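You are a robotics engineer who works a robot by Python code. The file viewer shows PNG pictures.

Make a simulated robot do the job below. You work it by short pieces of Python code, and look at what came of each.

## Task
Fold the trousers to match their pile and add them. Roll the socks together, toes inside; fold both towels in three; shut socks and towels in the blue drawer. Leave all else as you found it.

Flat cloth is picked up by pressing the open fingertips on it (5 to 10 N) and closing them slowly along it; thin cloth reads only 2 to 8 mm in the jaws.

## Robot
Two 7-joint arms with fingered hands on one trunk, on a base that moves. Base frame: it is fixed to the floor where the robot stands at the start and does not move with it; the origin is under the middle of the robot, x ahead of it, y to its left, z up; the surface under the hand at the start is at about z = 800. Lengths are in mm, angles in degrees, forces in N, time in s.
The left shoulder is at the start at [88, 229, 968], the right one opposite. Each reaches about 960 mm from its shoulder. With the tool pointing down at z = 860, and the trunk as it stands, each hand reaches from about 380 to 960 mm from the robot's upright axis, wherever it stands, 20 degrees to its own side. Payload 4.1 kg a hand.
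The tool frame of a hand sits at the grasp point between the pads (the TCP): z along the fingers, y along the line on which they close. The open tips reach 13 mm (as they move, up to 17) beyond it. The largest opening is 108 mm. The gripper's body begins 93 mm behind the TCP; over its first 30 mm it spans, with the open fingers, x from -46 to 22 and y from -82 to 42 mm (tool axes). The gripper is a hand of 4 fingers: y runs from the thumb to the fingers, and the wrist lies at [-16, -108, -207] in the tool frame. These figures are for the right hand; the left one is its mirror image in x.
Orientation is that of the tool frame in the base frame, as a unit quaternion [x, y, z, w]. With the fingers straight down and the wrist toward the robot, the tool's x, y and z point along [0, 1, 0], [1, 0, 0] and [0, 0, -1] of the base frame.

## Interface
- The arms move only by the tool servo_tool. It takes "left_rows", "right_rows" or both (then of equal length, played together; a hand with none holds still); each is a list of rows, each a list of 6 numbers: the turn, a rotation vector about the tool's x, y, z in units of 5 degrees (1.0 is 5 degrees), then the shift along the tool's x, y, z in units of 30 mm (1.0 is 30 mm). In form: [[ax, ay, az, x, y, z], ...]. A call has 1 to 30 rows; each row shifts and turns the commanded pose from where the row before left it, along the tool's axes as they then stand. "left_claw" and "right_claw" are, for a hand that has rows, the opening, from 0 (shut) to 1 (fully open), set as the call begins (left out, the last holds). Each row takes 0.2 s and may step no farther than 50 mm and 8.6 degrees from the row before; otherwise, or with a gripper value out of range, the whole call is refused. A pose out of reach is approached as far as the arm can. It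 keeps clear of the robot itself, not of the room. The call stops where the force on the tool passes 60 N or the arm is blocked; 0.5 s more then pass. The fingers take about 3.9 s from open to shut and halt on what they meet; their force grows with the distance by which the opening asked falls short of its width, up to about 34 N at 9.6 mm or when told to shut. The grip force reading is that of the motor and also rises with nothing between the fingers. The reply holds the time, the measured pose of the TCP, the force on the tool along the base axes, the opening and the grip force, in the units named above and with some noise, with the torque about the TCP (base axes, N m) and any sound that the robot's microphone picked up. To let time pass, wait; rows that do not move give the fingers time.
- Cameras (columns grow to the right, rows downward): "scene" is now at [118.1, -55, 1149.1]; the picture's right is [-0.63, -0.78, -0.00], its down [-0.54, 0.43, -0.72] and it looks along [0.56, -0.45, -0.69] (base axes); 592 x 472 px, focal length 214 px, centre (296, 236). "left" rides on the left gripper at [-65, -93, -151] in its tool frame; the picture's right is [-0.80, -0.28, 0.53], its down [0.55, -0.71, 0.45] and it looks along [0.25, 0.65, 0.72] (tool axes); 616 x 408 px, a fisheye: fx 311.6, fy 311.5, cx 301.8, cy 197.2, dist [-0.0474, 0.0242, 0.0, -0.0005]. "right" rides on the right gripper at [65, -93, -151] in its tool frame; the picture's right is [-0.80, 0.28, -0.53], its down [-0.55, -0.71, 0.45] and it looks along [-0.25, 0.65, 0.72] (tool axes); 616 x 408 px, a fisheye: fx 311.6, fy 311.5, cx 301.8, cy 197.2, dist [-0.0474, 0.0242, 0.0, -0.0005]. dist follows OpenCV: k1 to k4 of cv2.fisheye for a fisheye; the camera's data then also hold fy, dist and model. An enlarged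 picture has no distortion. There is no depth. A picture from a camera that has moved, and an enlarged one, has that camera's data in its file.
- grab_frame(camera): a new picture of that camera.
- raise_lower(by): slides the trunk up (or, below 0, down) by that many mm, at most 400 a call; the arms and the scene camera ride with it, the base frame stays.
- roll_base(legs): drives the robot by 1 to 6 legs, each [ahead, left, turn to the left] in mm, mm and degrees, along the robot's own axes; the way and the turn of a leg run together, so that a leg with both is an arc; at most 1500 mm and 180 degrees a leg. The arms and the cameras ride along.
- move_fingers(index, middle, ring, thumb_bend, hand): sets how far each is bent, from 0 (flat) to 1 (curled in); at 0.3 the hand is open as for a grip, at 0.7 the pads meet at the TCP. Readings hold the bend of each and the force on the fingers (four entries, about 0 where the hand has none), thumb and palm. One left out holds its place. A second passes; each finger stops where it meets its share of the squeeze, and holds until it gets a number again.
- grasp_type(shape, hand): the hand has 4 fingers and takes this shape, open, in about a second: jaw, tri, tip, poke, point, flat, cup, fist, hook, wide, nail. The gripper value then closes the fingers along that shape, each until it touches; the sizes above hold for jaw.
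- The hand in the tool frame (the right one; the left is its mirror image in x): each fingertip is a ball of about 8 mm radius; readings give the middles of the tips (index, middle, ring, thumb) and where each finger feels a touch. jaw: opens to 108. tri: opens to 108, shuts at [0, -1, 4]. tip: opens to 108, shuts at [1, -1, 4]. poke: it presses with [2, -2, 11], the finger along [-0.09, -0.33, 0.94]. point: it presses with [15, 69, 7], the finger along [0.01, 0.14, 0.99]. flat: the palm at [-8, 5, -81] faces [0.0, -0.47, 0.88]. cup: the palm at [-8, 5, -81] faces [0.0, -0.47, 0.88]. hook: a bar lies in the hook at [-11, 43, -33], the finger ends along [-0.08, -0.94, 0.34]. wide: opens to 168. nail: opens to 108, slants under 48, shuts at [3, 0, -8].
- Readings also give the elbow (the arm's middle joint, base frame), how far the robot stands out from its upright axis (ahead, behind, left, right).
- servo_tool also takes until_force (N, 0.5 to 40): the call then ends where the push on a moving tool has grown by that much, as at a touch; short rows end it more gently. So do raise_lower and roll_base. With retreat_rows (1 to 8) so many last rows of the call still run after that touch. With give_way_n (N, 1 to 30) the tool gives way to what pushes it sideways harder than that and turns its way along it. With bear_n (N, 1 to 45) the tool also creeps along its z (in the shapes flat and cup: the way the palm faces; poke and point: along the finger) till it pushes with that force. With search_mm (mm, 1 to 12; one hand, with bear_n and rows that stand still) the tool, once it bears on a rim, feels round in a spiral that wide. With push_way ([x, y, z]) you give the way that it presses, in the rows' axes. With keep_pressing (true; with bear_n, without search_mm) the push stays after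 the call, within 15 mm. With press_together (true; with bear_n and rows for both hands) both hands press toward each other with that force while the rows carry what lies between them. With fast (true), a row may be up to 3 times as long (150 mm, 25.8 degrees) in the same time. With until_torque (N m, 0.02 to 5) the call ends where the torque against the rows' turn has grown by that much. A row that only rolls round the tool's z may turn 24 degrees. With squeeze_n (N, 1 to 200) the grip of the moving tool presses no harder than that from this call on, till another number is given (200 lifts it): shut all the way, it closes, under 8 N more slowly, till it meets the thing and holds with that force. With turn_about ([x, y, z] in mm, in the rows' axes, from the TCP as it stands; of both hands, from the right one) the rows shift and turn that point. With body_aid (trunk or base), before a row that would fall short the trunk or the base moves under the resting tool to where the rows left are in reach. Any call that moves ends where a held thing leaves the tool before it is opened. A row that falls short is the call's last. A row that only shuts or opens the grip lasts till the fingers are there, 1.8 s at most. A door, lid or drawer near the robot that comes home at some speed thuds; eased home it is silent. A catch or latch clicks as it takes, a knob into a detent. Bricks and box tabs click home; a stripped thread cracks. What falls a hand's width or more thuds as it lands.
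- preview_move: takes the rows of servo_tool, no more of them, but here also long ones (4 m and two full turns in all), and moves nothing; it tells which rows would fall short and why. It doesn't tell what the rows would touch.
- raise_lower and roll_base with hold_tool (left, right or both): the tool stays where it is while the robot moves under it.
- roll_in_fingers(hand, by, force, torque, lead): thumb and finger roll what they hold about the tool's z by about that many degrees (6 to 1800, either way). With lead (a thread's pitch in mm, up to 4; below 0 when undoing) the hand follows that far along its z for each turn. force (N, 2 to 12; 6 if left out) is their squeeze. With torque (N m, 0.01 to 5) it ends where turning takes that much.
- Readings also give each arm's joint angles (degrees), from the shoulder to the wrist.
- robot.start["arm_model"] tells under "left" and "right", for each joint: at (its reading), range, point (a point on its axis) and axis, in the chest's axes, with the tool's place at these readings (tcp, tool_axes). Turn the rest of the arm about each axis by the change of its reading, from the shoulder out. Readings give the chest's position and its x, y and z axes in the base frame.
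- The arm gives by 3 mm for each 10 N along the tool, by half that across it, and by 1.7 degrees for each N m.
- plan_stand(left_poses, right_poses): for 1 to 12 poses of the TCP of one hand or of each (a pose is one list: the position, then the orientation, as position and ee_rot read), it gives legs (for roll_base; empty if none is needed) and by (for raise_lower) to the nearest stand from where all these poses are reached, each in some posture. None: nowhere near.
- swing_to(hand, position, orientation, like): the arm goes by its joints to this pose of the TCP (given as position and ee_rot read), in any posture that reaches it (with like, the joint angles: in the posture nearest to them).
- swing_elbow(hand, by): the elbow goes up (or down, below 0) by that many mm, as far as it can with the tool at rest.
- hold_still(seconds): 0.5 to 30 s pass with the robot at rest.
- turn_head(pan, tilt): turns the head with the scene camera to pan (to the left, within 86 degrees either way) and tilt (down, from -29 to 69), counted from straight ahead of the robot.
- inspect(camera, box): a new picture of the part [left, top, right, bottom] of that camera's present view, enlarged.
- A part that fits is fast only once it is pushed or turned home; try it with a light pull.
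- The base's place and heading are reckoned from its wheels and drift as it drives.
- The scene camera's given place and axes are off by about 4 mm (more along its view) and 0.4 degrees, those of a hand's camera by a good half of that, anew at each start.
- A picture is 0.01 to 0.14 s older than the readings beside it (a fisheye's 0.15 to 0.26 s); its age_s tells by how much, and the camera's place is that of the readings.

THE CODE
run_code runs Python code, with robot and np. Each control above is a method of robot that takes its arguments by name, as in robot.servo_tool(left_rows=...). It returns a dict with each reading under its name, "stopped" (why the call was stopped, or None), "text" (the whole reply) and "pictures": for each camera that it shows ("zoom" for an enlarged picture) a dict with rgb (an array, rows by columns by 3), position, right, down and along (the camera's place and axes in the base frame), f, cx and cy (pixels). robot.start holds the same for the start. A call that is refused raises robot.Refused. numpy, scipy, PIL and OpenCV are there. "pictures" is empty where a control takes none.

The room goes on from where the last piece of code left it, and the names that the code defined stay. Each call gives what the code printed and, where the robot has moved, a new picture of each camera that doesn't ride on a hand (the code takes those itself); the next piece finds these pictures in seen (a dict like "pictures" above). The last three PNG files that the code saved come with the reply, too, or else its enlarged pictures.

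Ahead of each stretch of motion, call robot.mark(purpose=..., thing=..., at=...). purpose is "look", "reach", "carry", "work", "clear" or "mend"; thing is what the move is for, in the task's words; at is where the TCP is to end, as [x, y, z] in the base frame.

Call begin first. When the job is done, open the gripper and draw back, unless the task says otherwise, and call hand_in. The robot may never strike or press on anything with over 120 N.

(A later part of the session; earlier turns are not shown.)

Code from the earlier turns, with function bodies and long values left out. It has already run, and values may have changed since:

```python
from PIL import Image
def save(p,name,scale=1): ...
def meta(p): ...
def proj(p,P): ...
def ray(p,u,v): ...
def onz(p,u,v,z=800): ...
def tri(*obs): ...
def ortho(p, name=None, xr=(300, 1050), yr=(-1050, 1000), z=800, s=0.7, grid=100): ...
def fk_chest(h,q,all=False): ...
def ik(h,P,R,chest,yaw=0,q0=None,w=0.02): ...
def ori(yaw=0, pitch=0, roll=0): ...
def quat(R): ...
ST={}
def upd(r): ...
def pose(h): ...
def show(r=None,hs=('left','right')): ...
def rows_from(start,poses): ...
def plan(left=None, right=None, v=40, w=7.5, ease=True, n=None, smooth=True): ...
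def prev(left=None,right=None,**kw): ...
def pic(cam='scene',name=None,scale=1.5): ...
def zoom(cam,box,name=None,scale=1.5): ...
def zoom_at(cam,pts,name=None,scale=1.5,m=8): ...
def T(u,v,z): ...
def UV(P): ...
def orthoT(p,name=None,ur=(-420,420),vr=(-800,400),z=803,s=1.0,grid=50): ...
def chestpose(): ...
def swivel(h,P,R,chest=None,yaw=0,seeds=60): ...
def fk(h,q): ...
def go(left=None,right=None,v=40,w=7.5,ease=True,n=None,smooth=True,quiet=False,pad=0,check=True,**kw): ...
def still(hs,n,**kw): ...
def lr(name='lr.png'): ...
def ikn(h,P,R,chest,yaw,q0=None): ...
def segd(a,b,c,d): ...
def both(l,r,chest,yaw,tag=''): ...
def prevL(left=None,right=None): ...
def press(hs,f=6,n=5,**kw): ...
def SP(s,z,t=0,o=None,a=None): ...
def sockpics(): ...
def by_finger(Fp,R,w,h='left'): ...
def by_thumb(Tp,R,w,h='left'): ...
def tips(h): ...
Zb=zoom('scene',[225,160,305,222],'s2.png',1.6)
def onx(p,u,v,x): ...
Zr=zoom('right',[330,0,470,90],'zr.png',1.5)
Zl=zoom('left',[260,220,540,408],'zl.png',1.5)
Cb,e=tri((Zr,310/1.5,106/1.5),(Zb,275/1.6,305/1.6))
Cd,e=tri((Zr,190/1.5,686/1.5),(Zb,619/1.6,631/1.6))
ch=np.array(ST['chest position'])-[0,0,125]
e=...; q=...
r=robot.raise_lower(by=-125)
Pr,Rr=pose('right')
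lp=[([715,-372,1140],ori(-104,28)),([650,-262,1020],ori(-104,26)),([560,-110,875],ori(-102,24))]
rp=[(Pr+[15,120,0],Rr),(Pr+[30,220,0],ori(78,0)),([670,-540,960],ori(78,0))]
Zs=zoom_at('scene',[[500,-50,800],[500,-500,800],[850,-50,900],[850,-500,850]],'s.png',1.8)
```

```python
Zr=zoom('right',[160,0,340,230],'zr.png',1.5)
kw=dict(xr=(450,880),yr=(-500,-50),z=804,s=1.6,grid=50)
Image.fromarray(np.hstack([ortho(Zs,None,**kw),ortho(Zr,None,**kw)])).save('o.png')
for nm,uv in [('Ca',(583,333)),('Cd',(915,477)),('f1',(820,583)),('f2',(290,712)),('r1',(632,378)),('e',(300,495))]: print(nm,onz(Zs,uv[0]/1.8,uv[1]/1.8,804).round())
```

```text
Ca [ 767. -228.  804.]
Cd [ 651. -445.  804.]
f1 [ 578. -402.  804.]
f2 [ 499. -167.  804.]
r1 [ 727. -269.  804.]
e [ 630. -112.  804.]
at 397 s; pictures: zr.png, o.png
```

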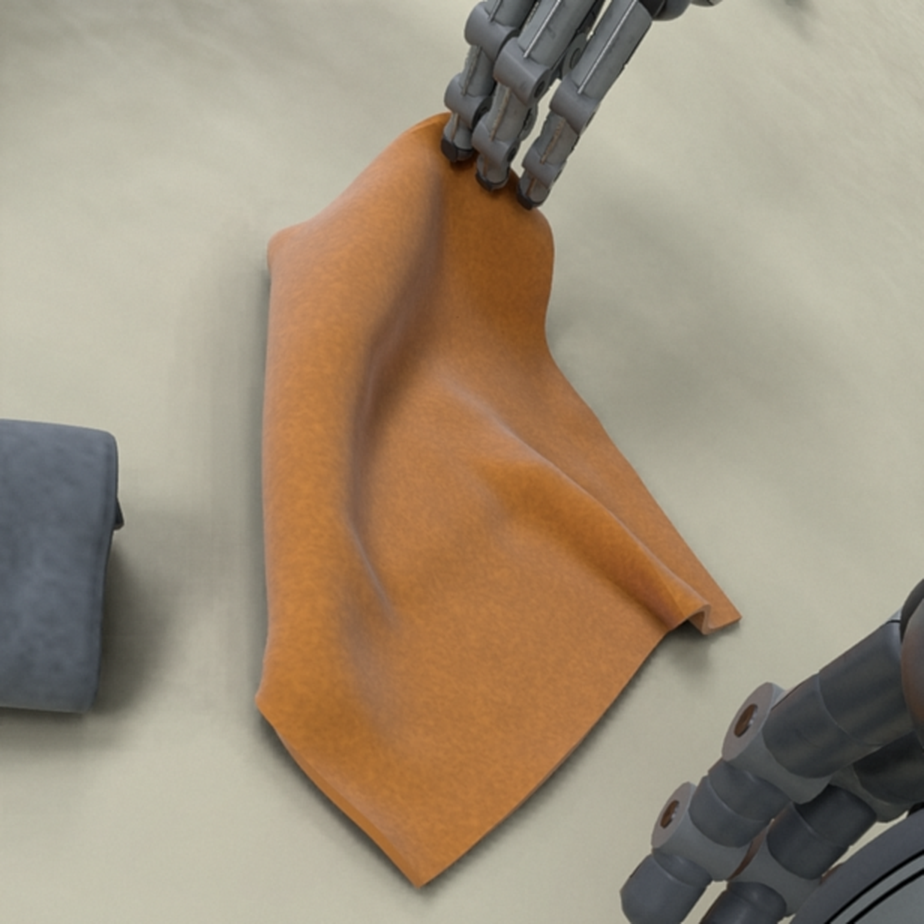

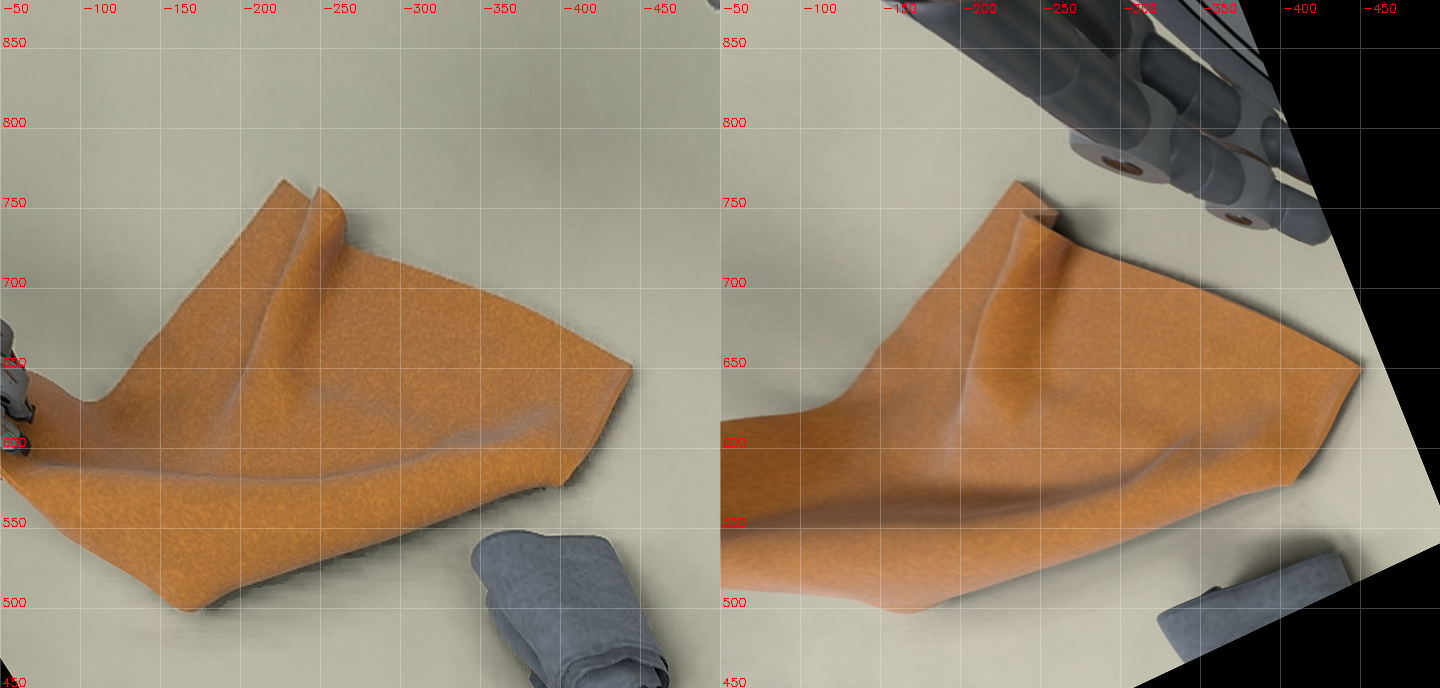

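```python
Ca=np.array([767,-231,0.]); e1=np.r_[np.cos(np.radians(139)),np.sin(np.radians(139)),0]; e2=np.r_[np.cos(np.radians(229)),np.sin(np.radians(229)),0]
w=27
R=ori(50,-26); Fp=Ca+21*e1+8*e2+[0,0,813]
Pg=by_finger(Fp,R,w,'right')
print(Pg,prevL(right=[(Pg+[0,0,50],R),(Pg,R),(by_finger(Fp-26*e2,ori(50,0),w,'right'),ori(50,0))]))
robot.mark(purpose='reach',thing='orange towel',at=Pg.tolist())
go(right=[(Pg+[-10,-25,55],ori(54,-22)),(Pg+[0,0,14],R)],v=35,right_claw=.25)
Zr=zoom('right',[200,130,460,380],'zr.png',1.5)
ortho(Zr,'o.png',xr=(650,820),yr=(-330,-150),z=804,s=4,grid=25); print(tips('right'))
```

```text
[ 728.95729276 -232.5650327   826.23934141] right hand would fall short: row 1, 2, 3 (row 1: the arm is stretched; short by 33.0 mm and 4.0 degrees; another posture of the arm reaches the last pose; with body_aid the robot looks for a place from which the rows are in reach)
Traceback (most recent call last):
  File "code117", line 7, in <module>
    go(right=[(Pg+[-10,-25,55],ori(54,-22)),(Pg+[0,0,14],R)],v=35,right_claw=.25)
    ~~^^^^^^^^^^^^^^^^^^^^^^^^^^^^^^^^^^^^^^^^^^^^^^^^^^^^^^^^^^^^^^^^^^^^^^^^^^^
  File "code14", line 10, in go
    if 'every row is in reach' not in t or 'short' in t: raise RuntimeError('preview (part %d): '%i+t)
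                                                         ^^^^^^^^^^^^^^^^^^^^^^^^^^^^^^^^^^^^^^^^^^^^^
RuntimeError: preview (part 0): right hand would fall short: row 10, 11, 12 (row 10: the arm would meet the robot's body; short by 8.0 mm and 1.0 degrees; no clear posture reaches the last pose from here; it does with the base 71.0 mm ahead and 71.0 to the left; it does with the tool turned by [23.0, -19.0, 0.0] degrees about the base axes; with body_aid the robot looks for a place from which the rows are in reach)
right fingertips at the last pose, as now bent (base frame): [[737.0, -209.0, 825.0], [752.0, -221.0, 826.0], [766.0, -230.0, 829.0], [714.0, -254.0, 851.0]]
at 397 s; pictures: scene
```

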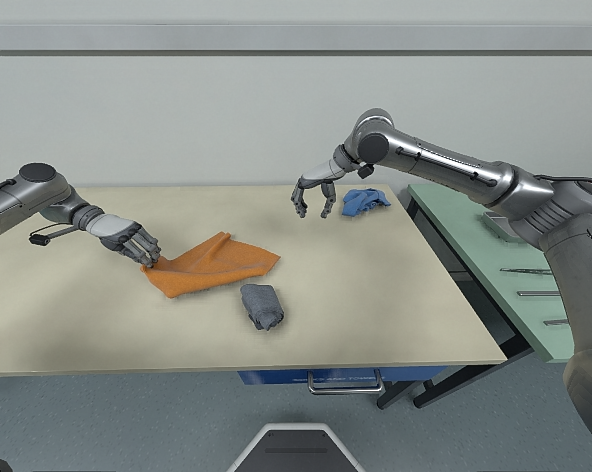

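```python
robot.mark(purpose='reach',thing='orange towel',at=[729,-232,840])
r=robot.roll_base(legs=[[0,310,0]],hold_tool='left'); show(r)
Zs=zoom_at('scene',[[500,-50,800],[500,-500,800],[850,-50,900],[850,-500,850]],'s.png',1.8)
Zr=zoom('right',[150,100,460,380],'zr.png',1.5)
kw=dict(xr=(450,880),yr=(-500,-50),z=804,s=1.6,grid=50)
Image.fromarray(np.hstack([ortho(Zs,None,**kw),ortho(pic('right'),None,**kw)])).save('o.png')
```

```text
l [ 562.7 -114.1  875.1] yaw -102.3 z [-0.08 -0.4  -0.91] F [-1.3, -0.8, -0.7] w 4.0 gf 15.9 q [51, 57, -43, 117, 121, -58, -49] el [383.0, 314.0, 995.0]
r [ 664.4 -234.5  959.6] yaw 78.1 z [-0. -0. -1.] F [-0.7, -0.6, -0.7] w 37.6 gf 0.1 q [75, 51, -54, 111, 94, -66, -3] el [479.0, -631.0, 1096.0]
t 404.5 base [52.3, -198.6, 1.1] chest [58.9, -200.5, 1086.3]
at 405 s; pictures: scene, s.png, zr.png, o.png
```

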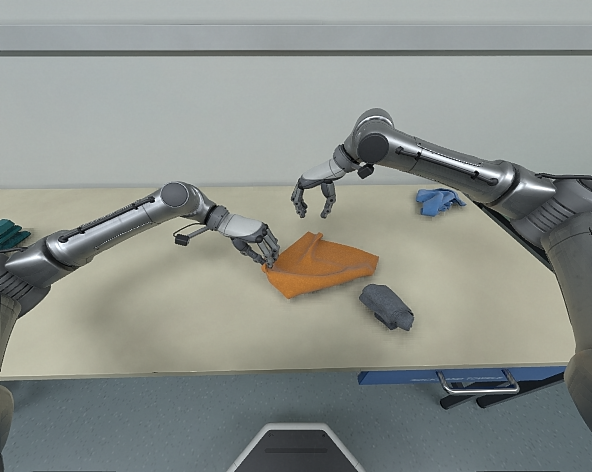

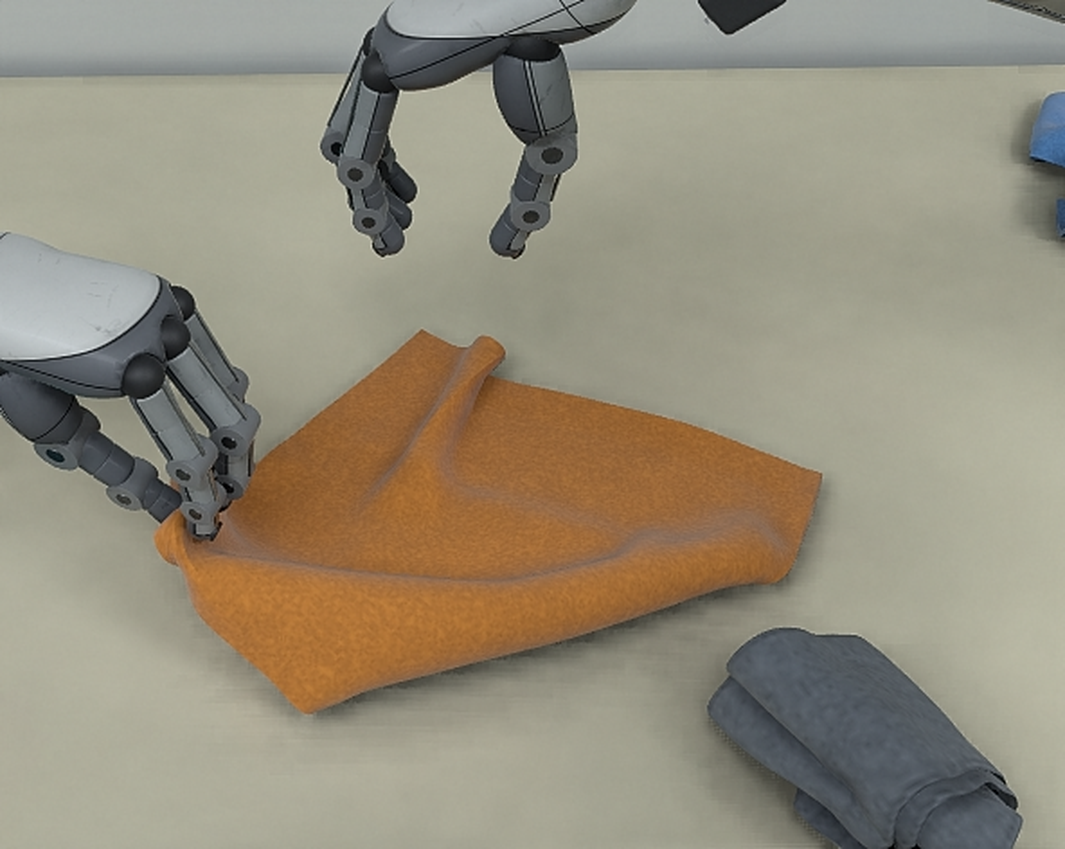

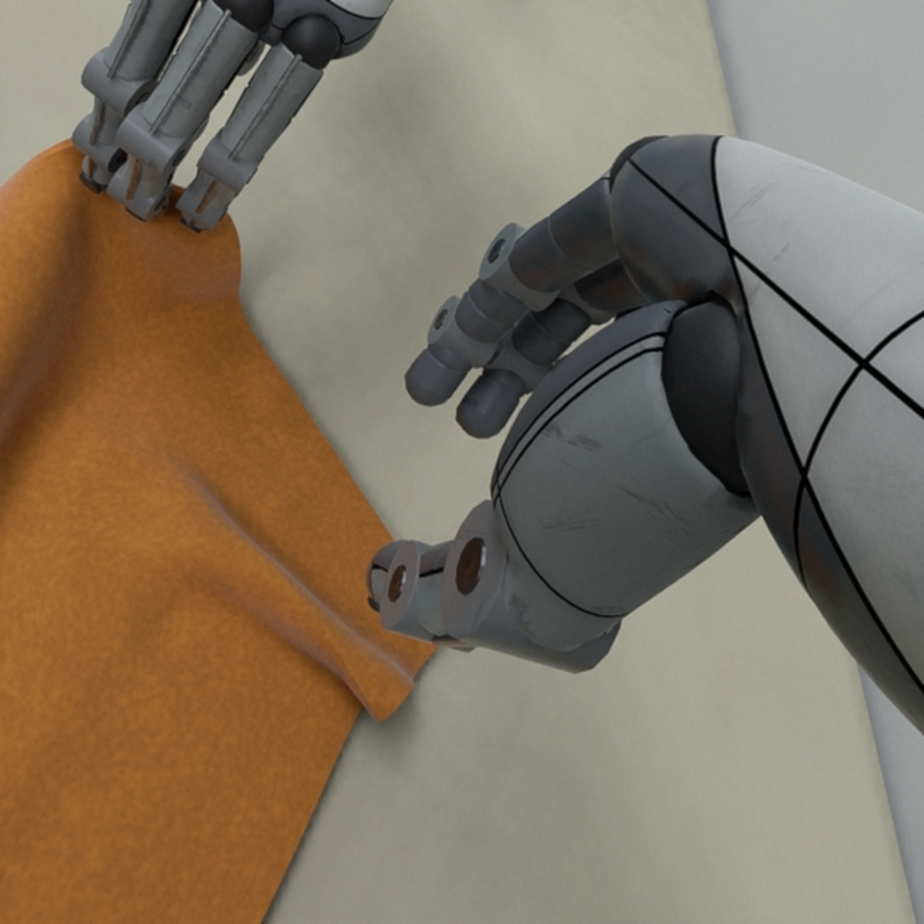

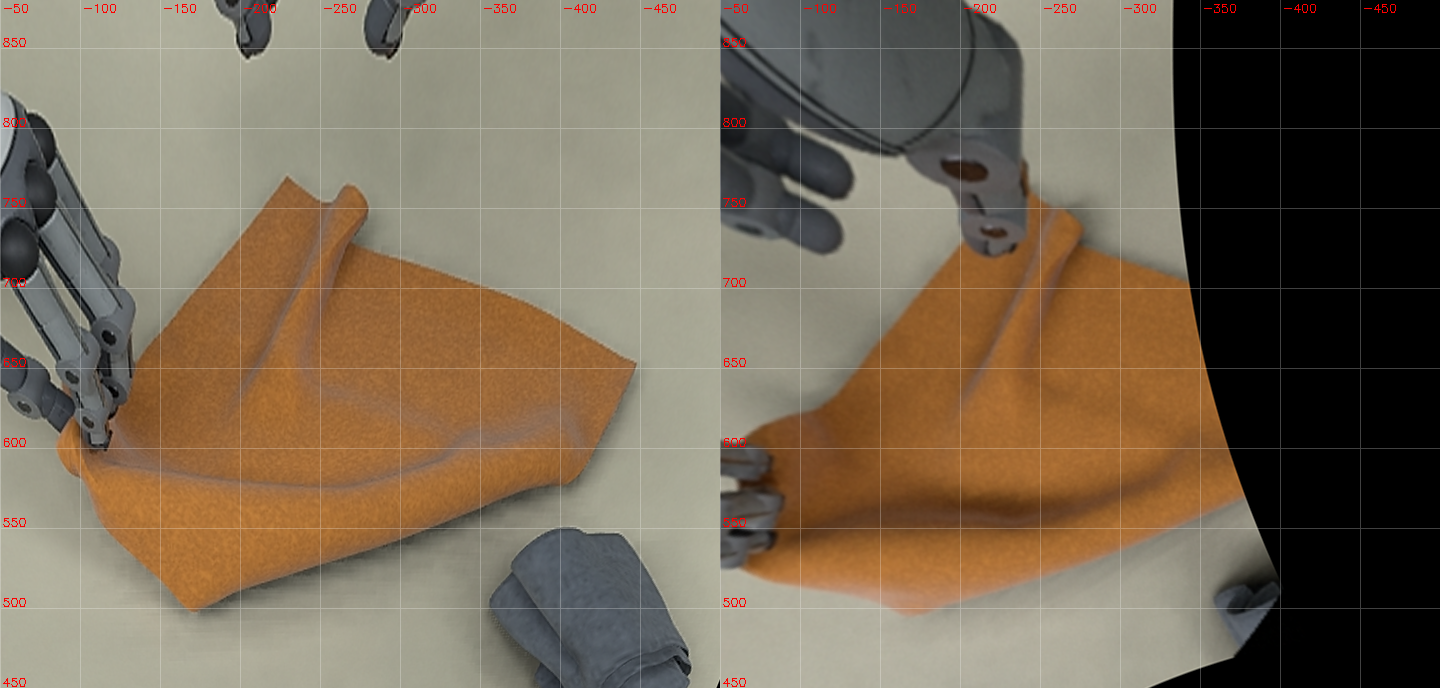

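```python
Ca=np.array([769,-229.5,0.])
w=27
R=ori(52,-24); Fp=Ca+21*e1+8*e2+[0,0,812.5]
Pg=by_finger(Fp,R,w,'right')
robot.mark(purpose='reach',thing='orange towel',at=Pg.tolist())
go(right=[(Pg+[-8,0,45],ori(56,-20)),(Pg,R)],v=25,right_claw=.25,quiet=True)
press(['right'],4,n=3); t0=tips('right'); print(t0)
zf=t0[:2,2].mean()
Fq=Fp-24*e2; Fq[2]=zf-0.5
R2=ori(52,-1)
go(right=[(by_finger((Fp+Fq)/2*[1,1,0]+[0,0,zf-.5],ori(52,-22),w,'right'),ori(52,-22)),(by_finger(Fq,ori(52,-14),w,'right'),ori(52,-14)),(by_finger(Fq,R2,w,'right'),R2)],v=10,w=5,quiet=True)
press(['right'],7,n=3); print(tips('right'))
Zr=zoom('right',[200,130,460,380],'zr.png',1.5)
Zs=zoom_at('scene',[[690,-150,800],[690,-320,800],[820,-150,880],[820,-320,850]],'s.png',1.6)
```

```text
> right joints allow a turn about the tool's z of: [70.0, -60.0]
r [ 730.  -232.7  822.5] yaw 51.9 z [-0.25 -0.32 -0.91] F [0.0, 0.3, 5.1] w 27.2 gf 0.0 q [78, 35, -71, 88, 80, -76, 18] el [520.0, -529.0, 1064.0]
t 408.0 base [52.3, -198.6, 1.1] chest [58.7, -199.9, 1086.4]
[[ 733.9 -214.1  810.6]
 [ 748.4 -225.5  810.3]
 [ 763.6 -234.   813.3]
 [ 718.4 -249.   828.1]]
  > right joints allow a turn about the tool's z of: [80.0, -100.0]
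r [ 745.1 -217.7  814.6] yaw 52.0 z [-0.01 -0.01 -1.  ] F [-0.8, 0.0, 7.2] w 21.2 gf 1.2 q [67, 41, -66, 100, 64, -56, 22] el [490.0, -591.0, 1014.0]
t 411.0 base [52.3, -198.6, 1.1] chest [58.2, -200.2, 1086.3]
[[ 748.7 -198.2  809.4]
 [ 762.8 -210.3  811.7]
 [ 774.6 -224.5  813.9]
 [ 734.2 -230.5  811.7]]
at 411 s; pictures: scene, zr.png, s.png
```

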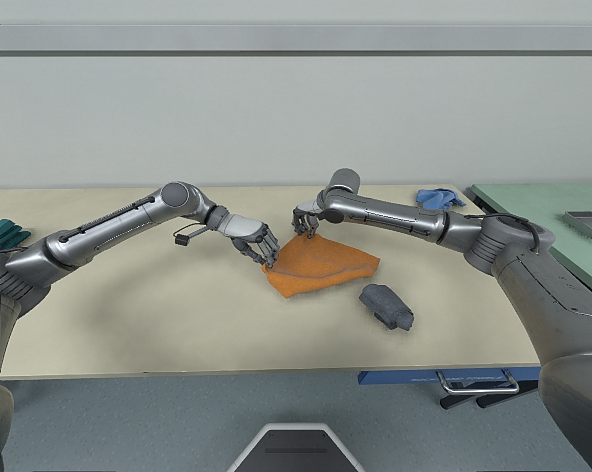

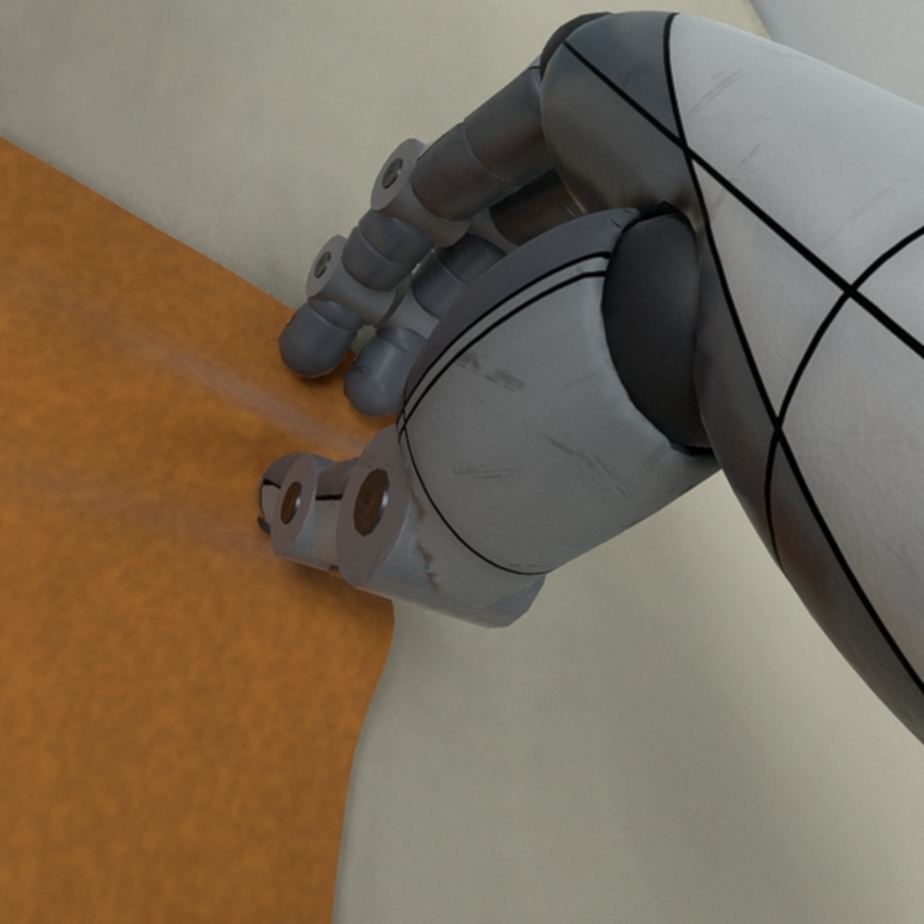

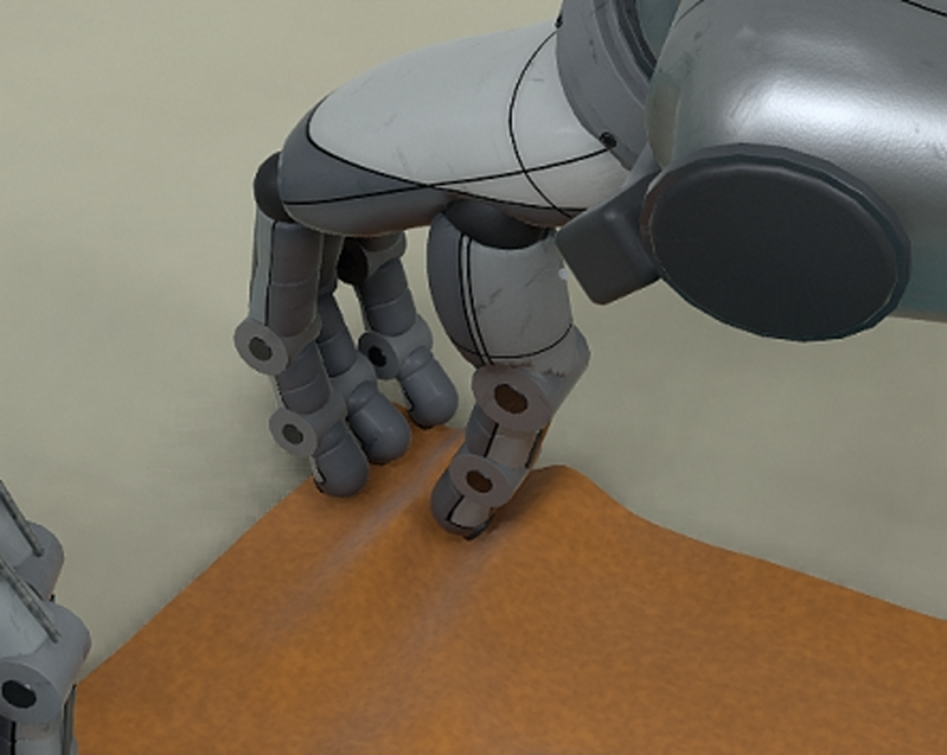

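```python
still(['right'],7,bear_n=7,right_claw=0,squeeze_n=16)
P,R=pose('right')
robot.mark(purpose='work',thing='orange towel',at=(P+[0,0,45]).tolist())
go(right=[(P+[0,0,45],ori(60,0))],v=18)
print(ST['right_fingertips'])
Zr=zoom('right',[200,130,460,380],'zr.png',1.5)
Zs=zoom_at('scene',[[690,-150,800],[690,-320,800],[820,-150,900],[820,-320,850]],'s.png',1.6)
```

```text
> right joints allow a turn about the tool's z of: [80.0, -100.0]
r [ 744.8 -217.1  814.2] yaw 52.0 z [-0.   -0.01 -1.  ] F [-1.5, -0.2, 8.1] w 8.4 gf 16.1 q [67, 41, -66, 100, 64, -56, 22] el [490.0, -590.0, 1014.0]
t 413.1 base [52.3, -198.6, 1.1] chest [58.1, -200.3, 1086.3]
    right finger forces [0.0, 0.1, 0.1, 0.0, 0.1, 0.0] tips [[8.2, 11.1, 3.7], [-10.3, 9.8, 3.0], [-26.9, 7.5, -0.1], [1.9, -5.7, 1.6]]
  > right joints allow a turn about the tool's z of: [190.0, -100.0]
r [ 744.8 -217.5  854.3] yaw 60.1 z [-0.   -0.01 -1.  ] F [-1.0, -1.6, -0.4] w 4.8 gf 16.1 q [70, 43, -64, 99, 75, -57, 11] el [494.0, -593.0, 1041.0]
t 414.4 base [52.3, -198.6, 1.1] chest [59.0, -200.3, 1086.3]
[[8.7, 9.7, 3.9], [-10.3, 8.3, 3.9], [-26.6, 5.0, 0.3], [1.9, -5.7, 1.6]]
at 415 s; pictures: scene, zr.png, s.png
```

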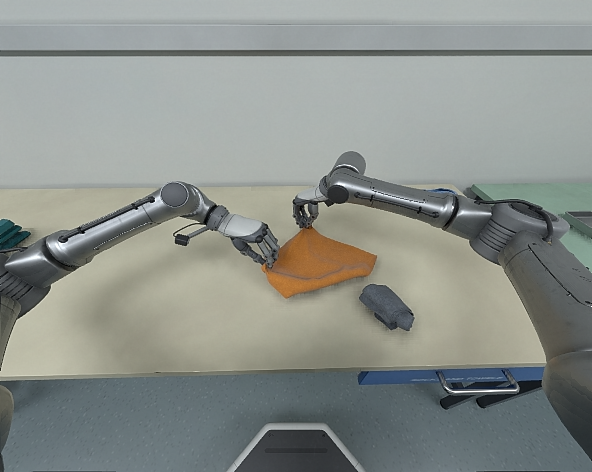

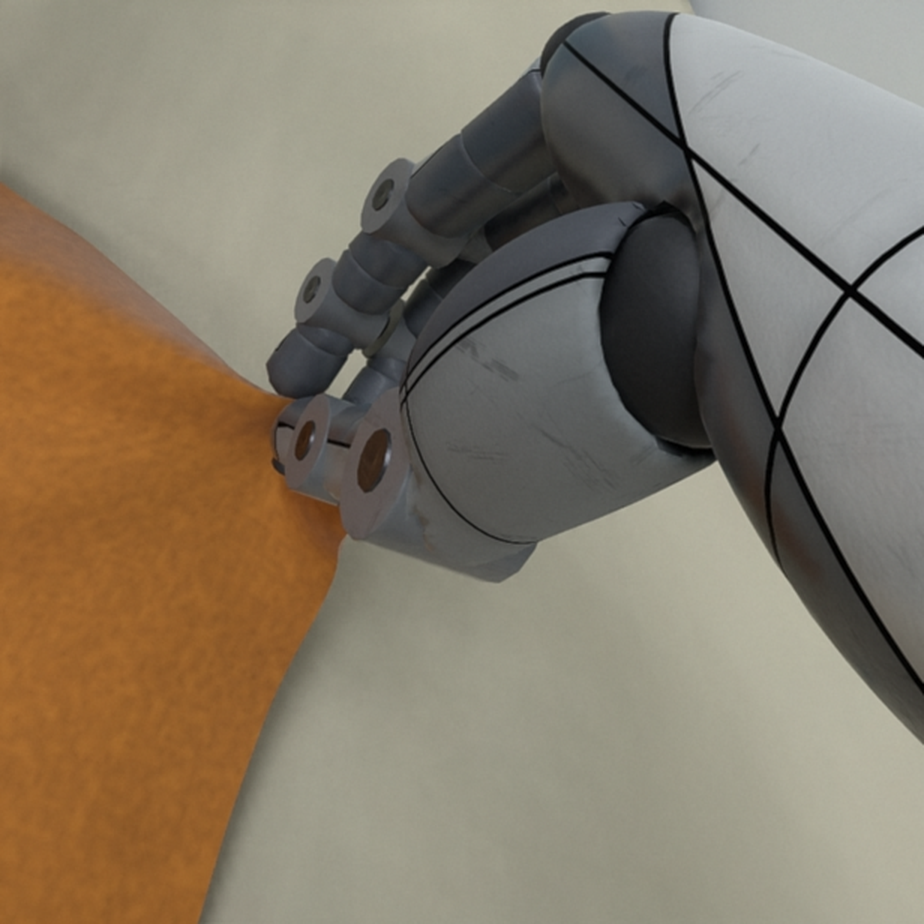

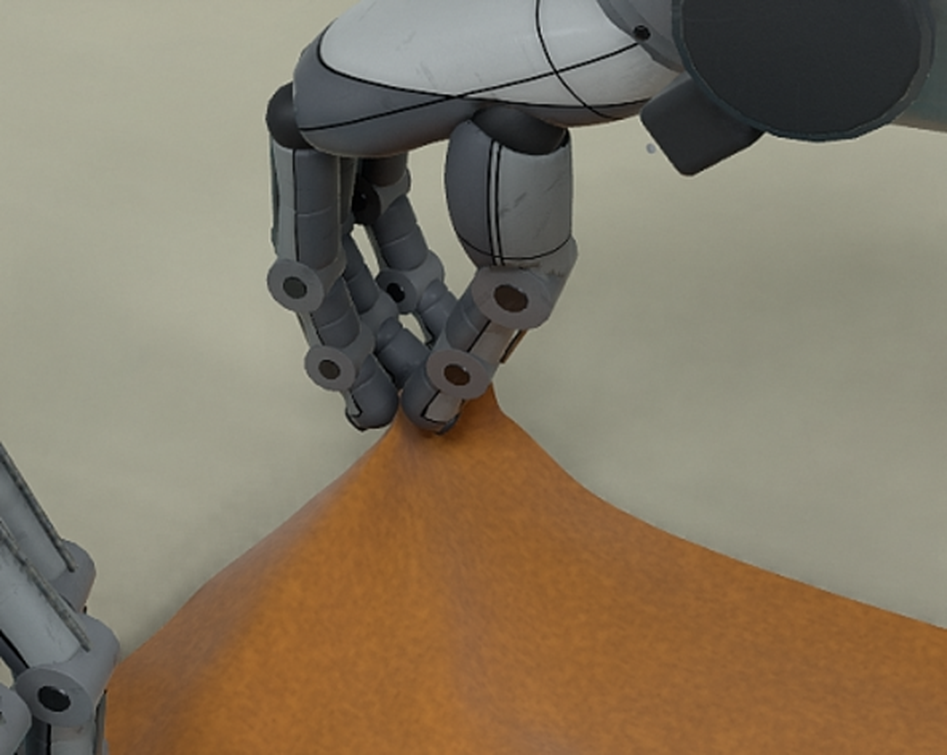

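```python
lp=[([558,-95,980],ori(-98,18)),([548,-50,1110],ori(-90,10))]
rp=[([758,-160,970],ori(72,0)),([772,-50,1110],ori(86,5))]
print(prevL(left=lp,right=rp))
robot.mark(purpose='work',thing='orange towel',at=[660,-50,1110])
go(left=lp,right=rp,v=28,w=6)
robot.hold_still(seconds=0.6)
Zs=zoom_at('scene',[[500,80,800],[500,-200,800],[850,80,1150],[500,-200,1150]],'s.png',1.6)
a,b=lr()
```

```text
every row is in reach
  > left joints allow a turn about the tool's z of: [160.0, -220.0]
  > right joints allow a turn about the tool's z of: [130.0, -10.0]
l [ 548.6  -49.1 1109.8] yaw -90.0 z [ 0.   -0.17 -0.99] F [-2.2, -3.1, -0.3] w 3.4 gf 15.9 q [76, 73, -36, 119, 130, -71, -20] el [366.0, 340.0, 1163.0]
r [ 773.   -50.6 1109.8] yaw 85.9 z [ 0.01  0.09 -1.  ] F [-0.1, -0.7, -3.1] w 1.6 gf 15.8 q [101, 18, -49, 52, 104, -78, -28] el [522.0, -382.0, 1193.0]
t 418.5 base [52.3, -198.6, 1.1] chest [59.2, -199.2, 1085.5]
at 420 s; pictures: scene, s.png, lr.png
```

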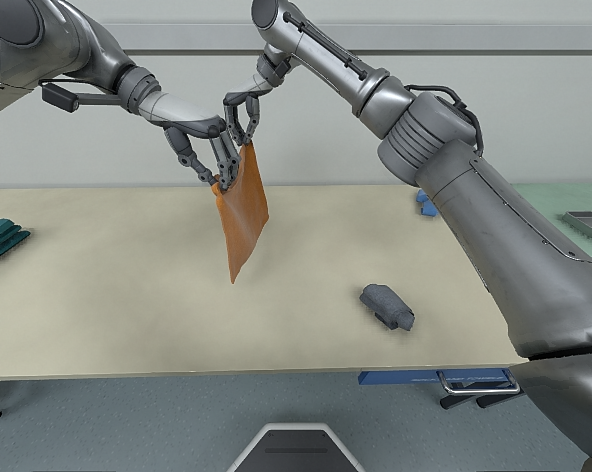

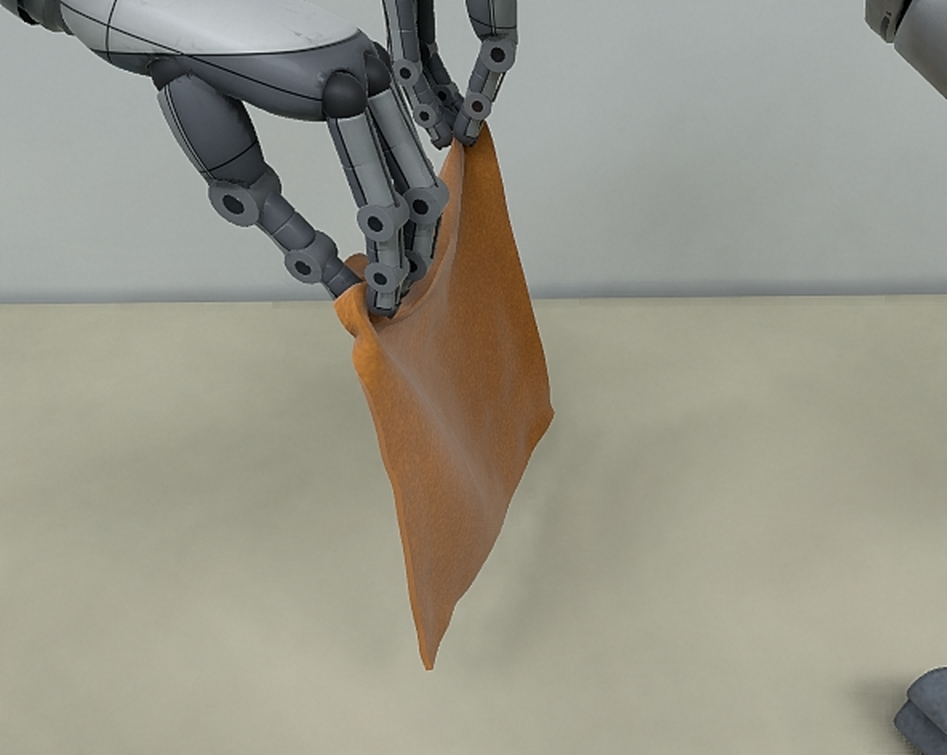

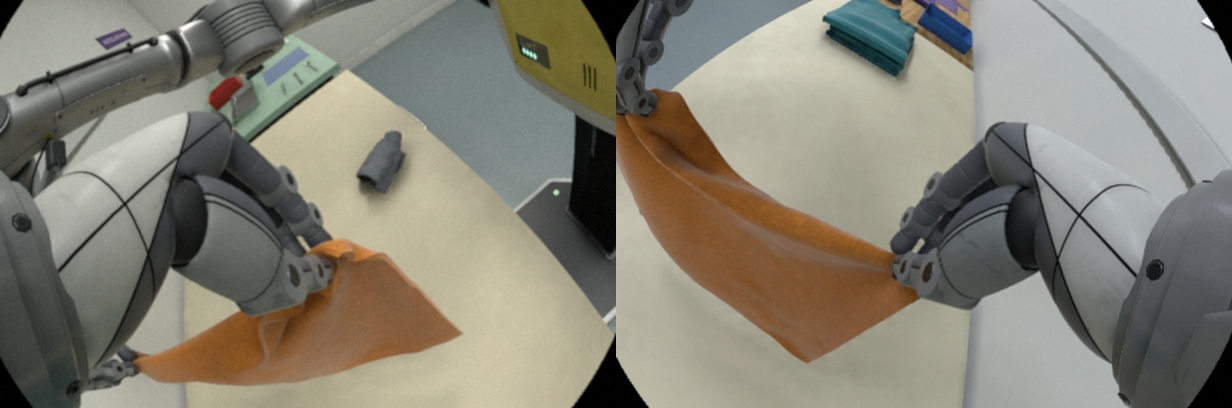

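```python
print(tri((Zs,430/1.6,668/1.6),(a,462,335)))
print(tri((Zs,553/1.6,412/1.6),(b,192,361)))
print(tips('left'),tips('right'))
Zr=zoom('right',[0,60,340,380],'zr.png',1.5); Zl=zoom('left',[120,220,480,408],'zl.png',1.5)
```

```text
(array([504.25628317, -34.74102021, 848.65948088]), [7.2236916322399445, 7.223691632239979])
(array([790.66092428, -90.9882637 , 851.48482016]), [1.277616738740843, 1.2776167387408894])
[[ 539.4  -58.7 1107.4]
 [ 557.8  -60.  1108.1]
 [ 576.4  -52.4 1110.7]
 [ 547.9  -41.6 1106.9]] [[ 765.   -40.  1106.8]
 [ 783.1  -42.9 1106.4]
 [ 799.8  -49.2 1110.5]
 [ 771.1  -53.9 1107.5]]
at 421 s; pictures: zr.png, zl.png
```

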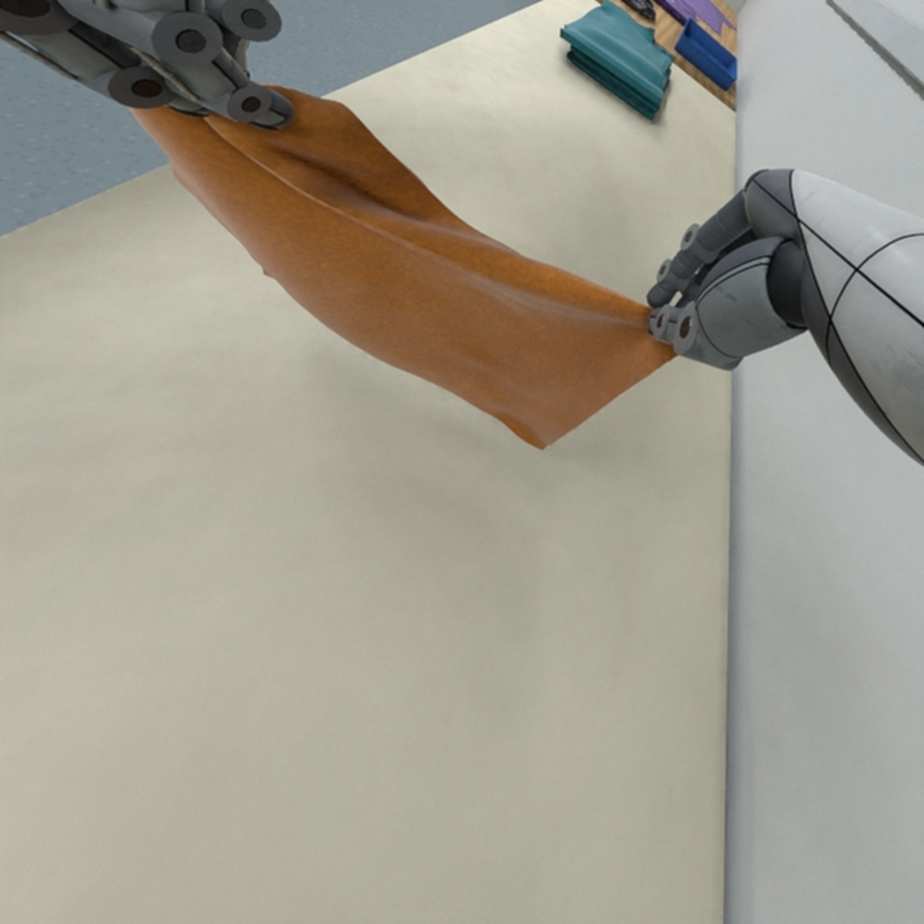

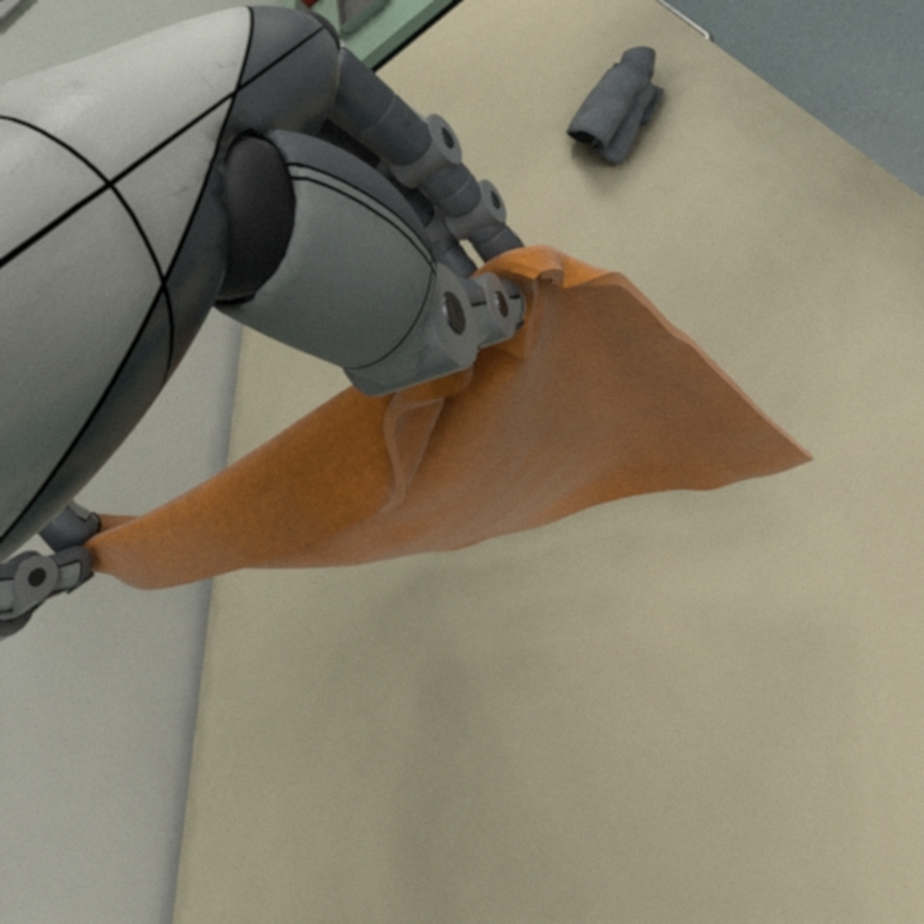

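```python
ys=[(-18,1075,0),(-75,1045,5),(-160,975,12),(-250,895,18),(-318,850,20)]
lp=[([546,y,z],ori(-90,-p+ (8 if p==0 else 0))) for y,z,p in ys]
rp=[([775,y+2,z],ori(88,p)) for y,z,p in ys]
print(prevL(left=lp,right=rp))
robot.mark(purpose='work',thing='orange towel',at=[660,-318,850])
go(left=lp,right=rp,v=28,w=6)
Zs=zoom_at('scene',[[470,-30,800],[470,-380,800],[830,-30,850],[830,-380,900]],'s.png',1.6)
a,b=lr()
kw=dict(xr=(450,880),yr=(-400,0),z=804,s=1.6,grid=50)
Image.fromarray(np.hstack([ortho(Zs,None,**kw),ortho(b,None,**kw)])).save('o.png')
```

```text
every row is in reach
  > left joints allow a turn about the tool's z of: [100.0, -140.0]
  > right joints allow a turn about the tool's z of: [90.0, -60.0]
l [ 544.9 -319.2  850.4] yaw -89.8 z [-0.01  0.34 -0.94] F [-1.0, -0.3, -2.6] w 0.4 gf 16.3 q [84, 23, -73, 109, 83, -74, 12] el [524.0, 56.0, 1079.0]
r [ 774.8 -315.2  850. ] yaw 88.1 z [ 0.01  0.34 -0.94] F [0.8, 1.3, -0.1] w 0.0 gf 16.3 q [59, 44, -40, 77, 113, -68, -56] el [465.0, -622.0, 990.0]
t 425.2 base [52.3, -198.6, 1.1] chest [59.5, -202.1, 1086.5]
at 425 s; pictures: scene, s.png, lr.png, o.png
```

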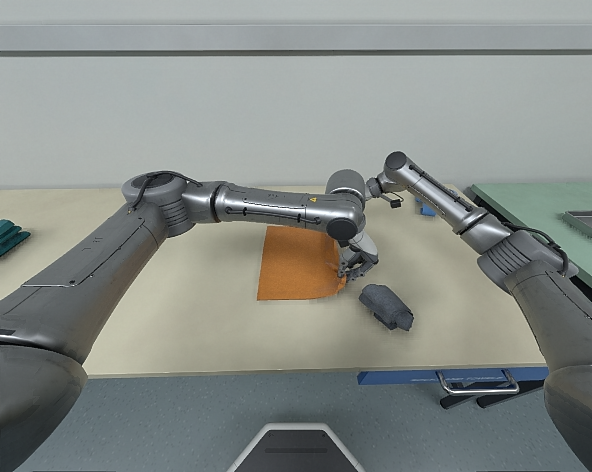

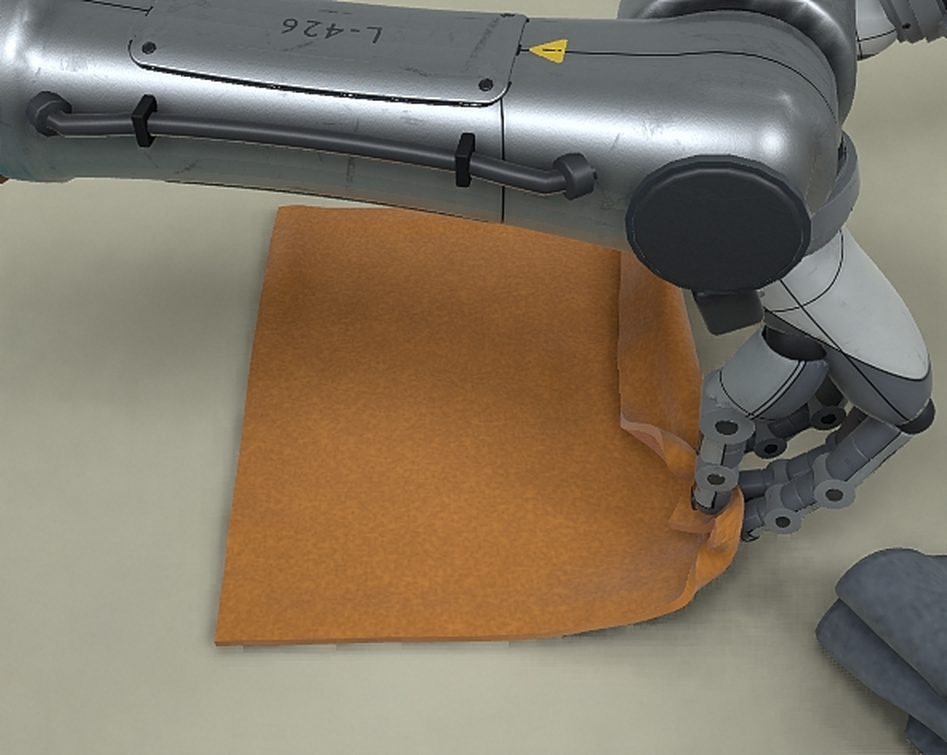

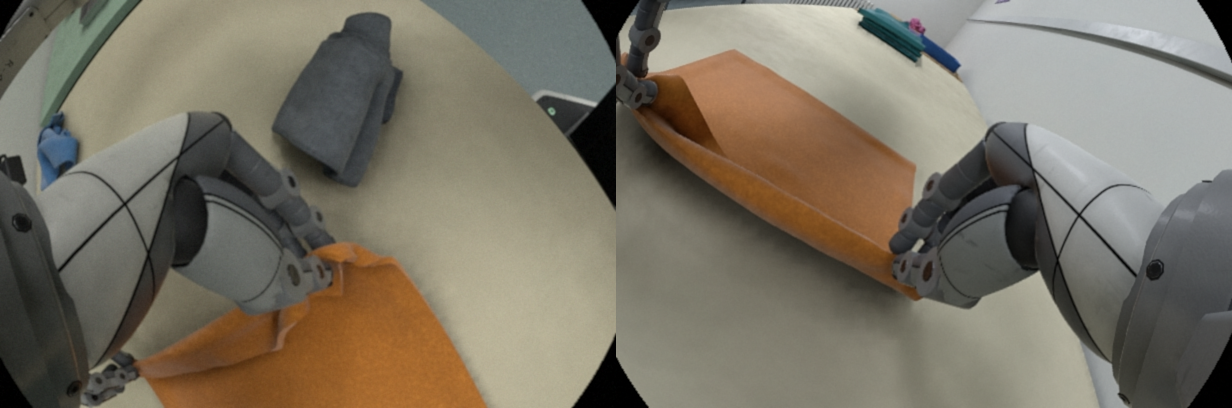

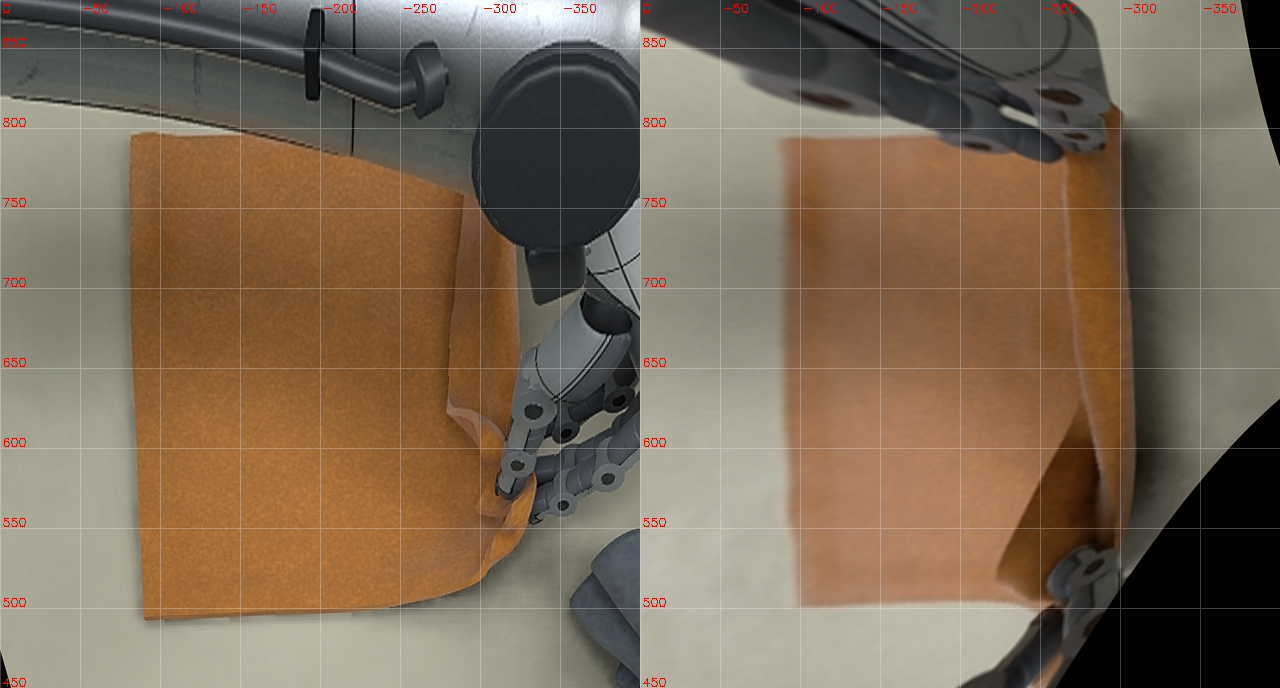

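```python
lp=[([544,-297,864],ori(-82,-6)),([543,-268,854],ori(-68,6)),([542,-246,828],ori(-55,10))]
rp=[([774,-290,866],ori(88,6)),([773,-257,856],ori(89,-4)),([772,-232,828],ori(90,-8))]
robot.mark(purpose='work',thing='orange towel',at=[657,-239,828])
go(left=lp,right=rp,v=14,w=6)
Zs=zoom_at('scene',[[470,-50,800],[470,-330,800],[830,-50,850],[830,-330,900]],'s.png',1.6)
a,b=lr()
kw=dict(xr=(450,880),yr=(-400,0),z=806,s=1.6,grid=50)
Image.fromarray(np.hstack([ortho(Zs,None,**kw),ortho(b,None,**kw)])).save('o.png')
```

```text
> left joints allow a turn about the tool's z of: [240.0, -60.0]
  > right joints allow a turn about the tool's z of: [200.0, -40.0]
l [ 542.2 -245.1  828.3] yaw -55.4 z [ 0.1  -0.14 -0.98] F [-0.6, -0.7, 0.6] w 0.6 gf 16.0 q [55, 39, -68, 134, 32, -66, 48] el [440.0, 212.0, 936.0]
r [ 771.9 -231.6  828.2] yaw 90.1 z [ 0.   -0.14 -0.99] F [-1.0, 0.9, -0.1] w 0.0 gf 16.0 q [74, 33, -59, 76, 94, -73, -37] el [517.0, -528.0, 1039.0]
t 428.5 base [52.3, -198.6, 1.1] chest [59.1, -200.8, 1085.5]
at 429 s; pictures: scene, s.png, lr.png, o.png
```

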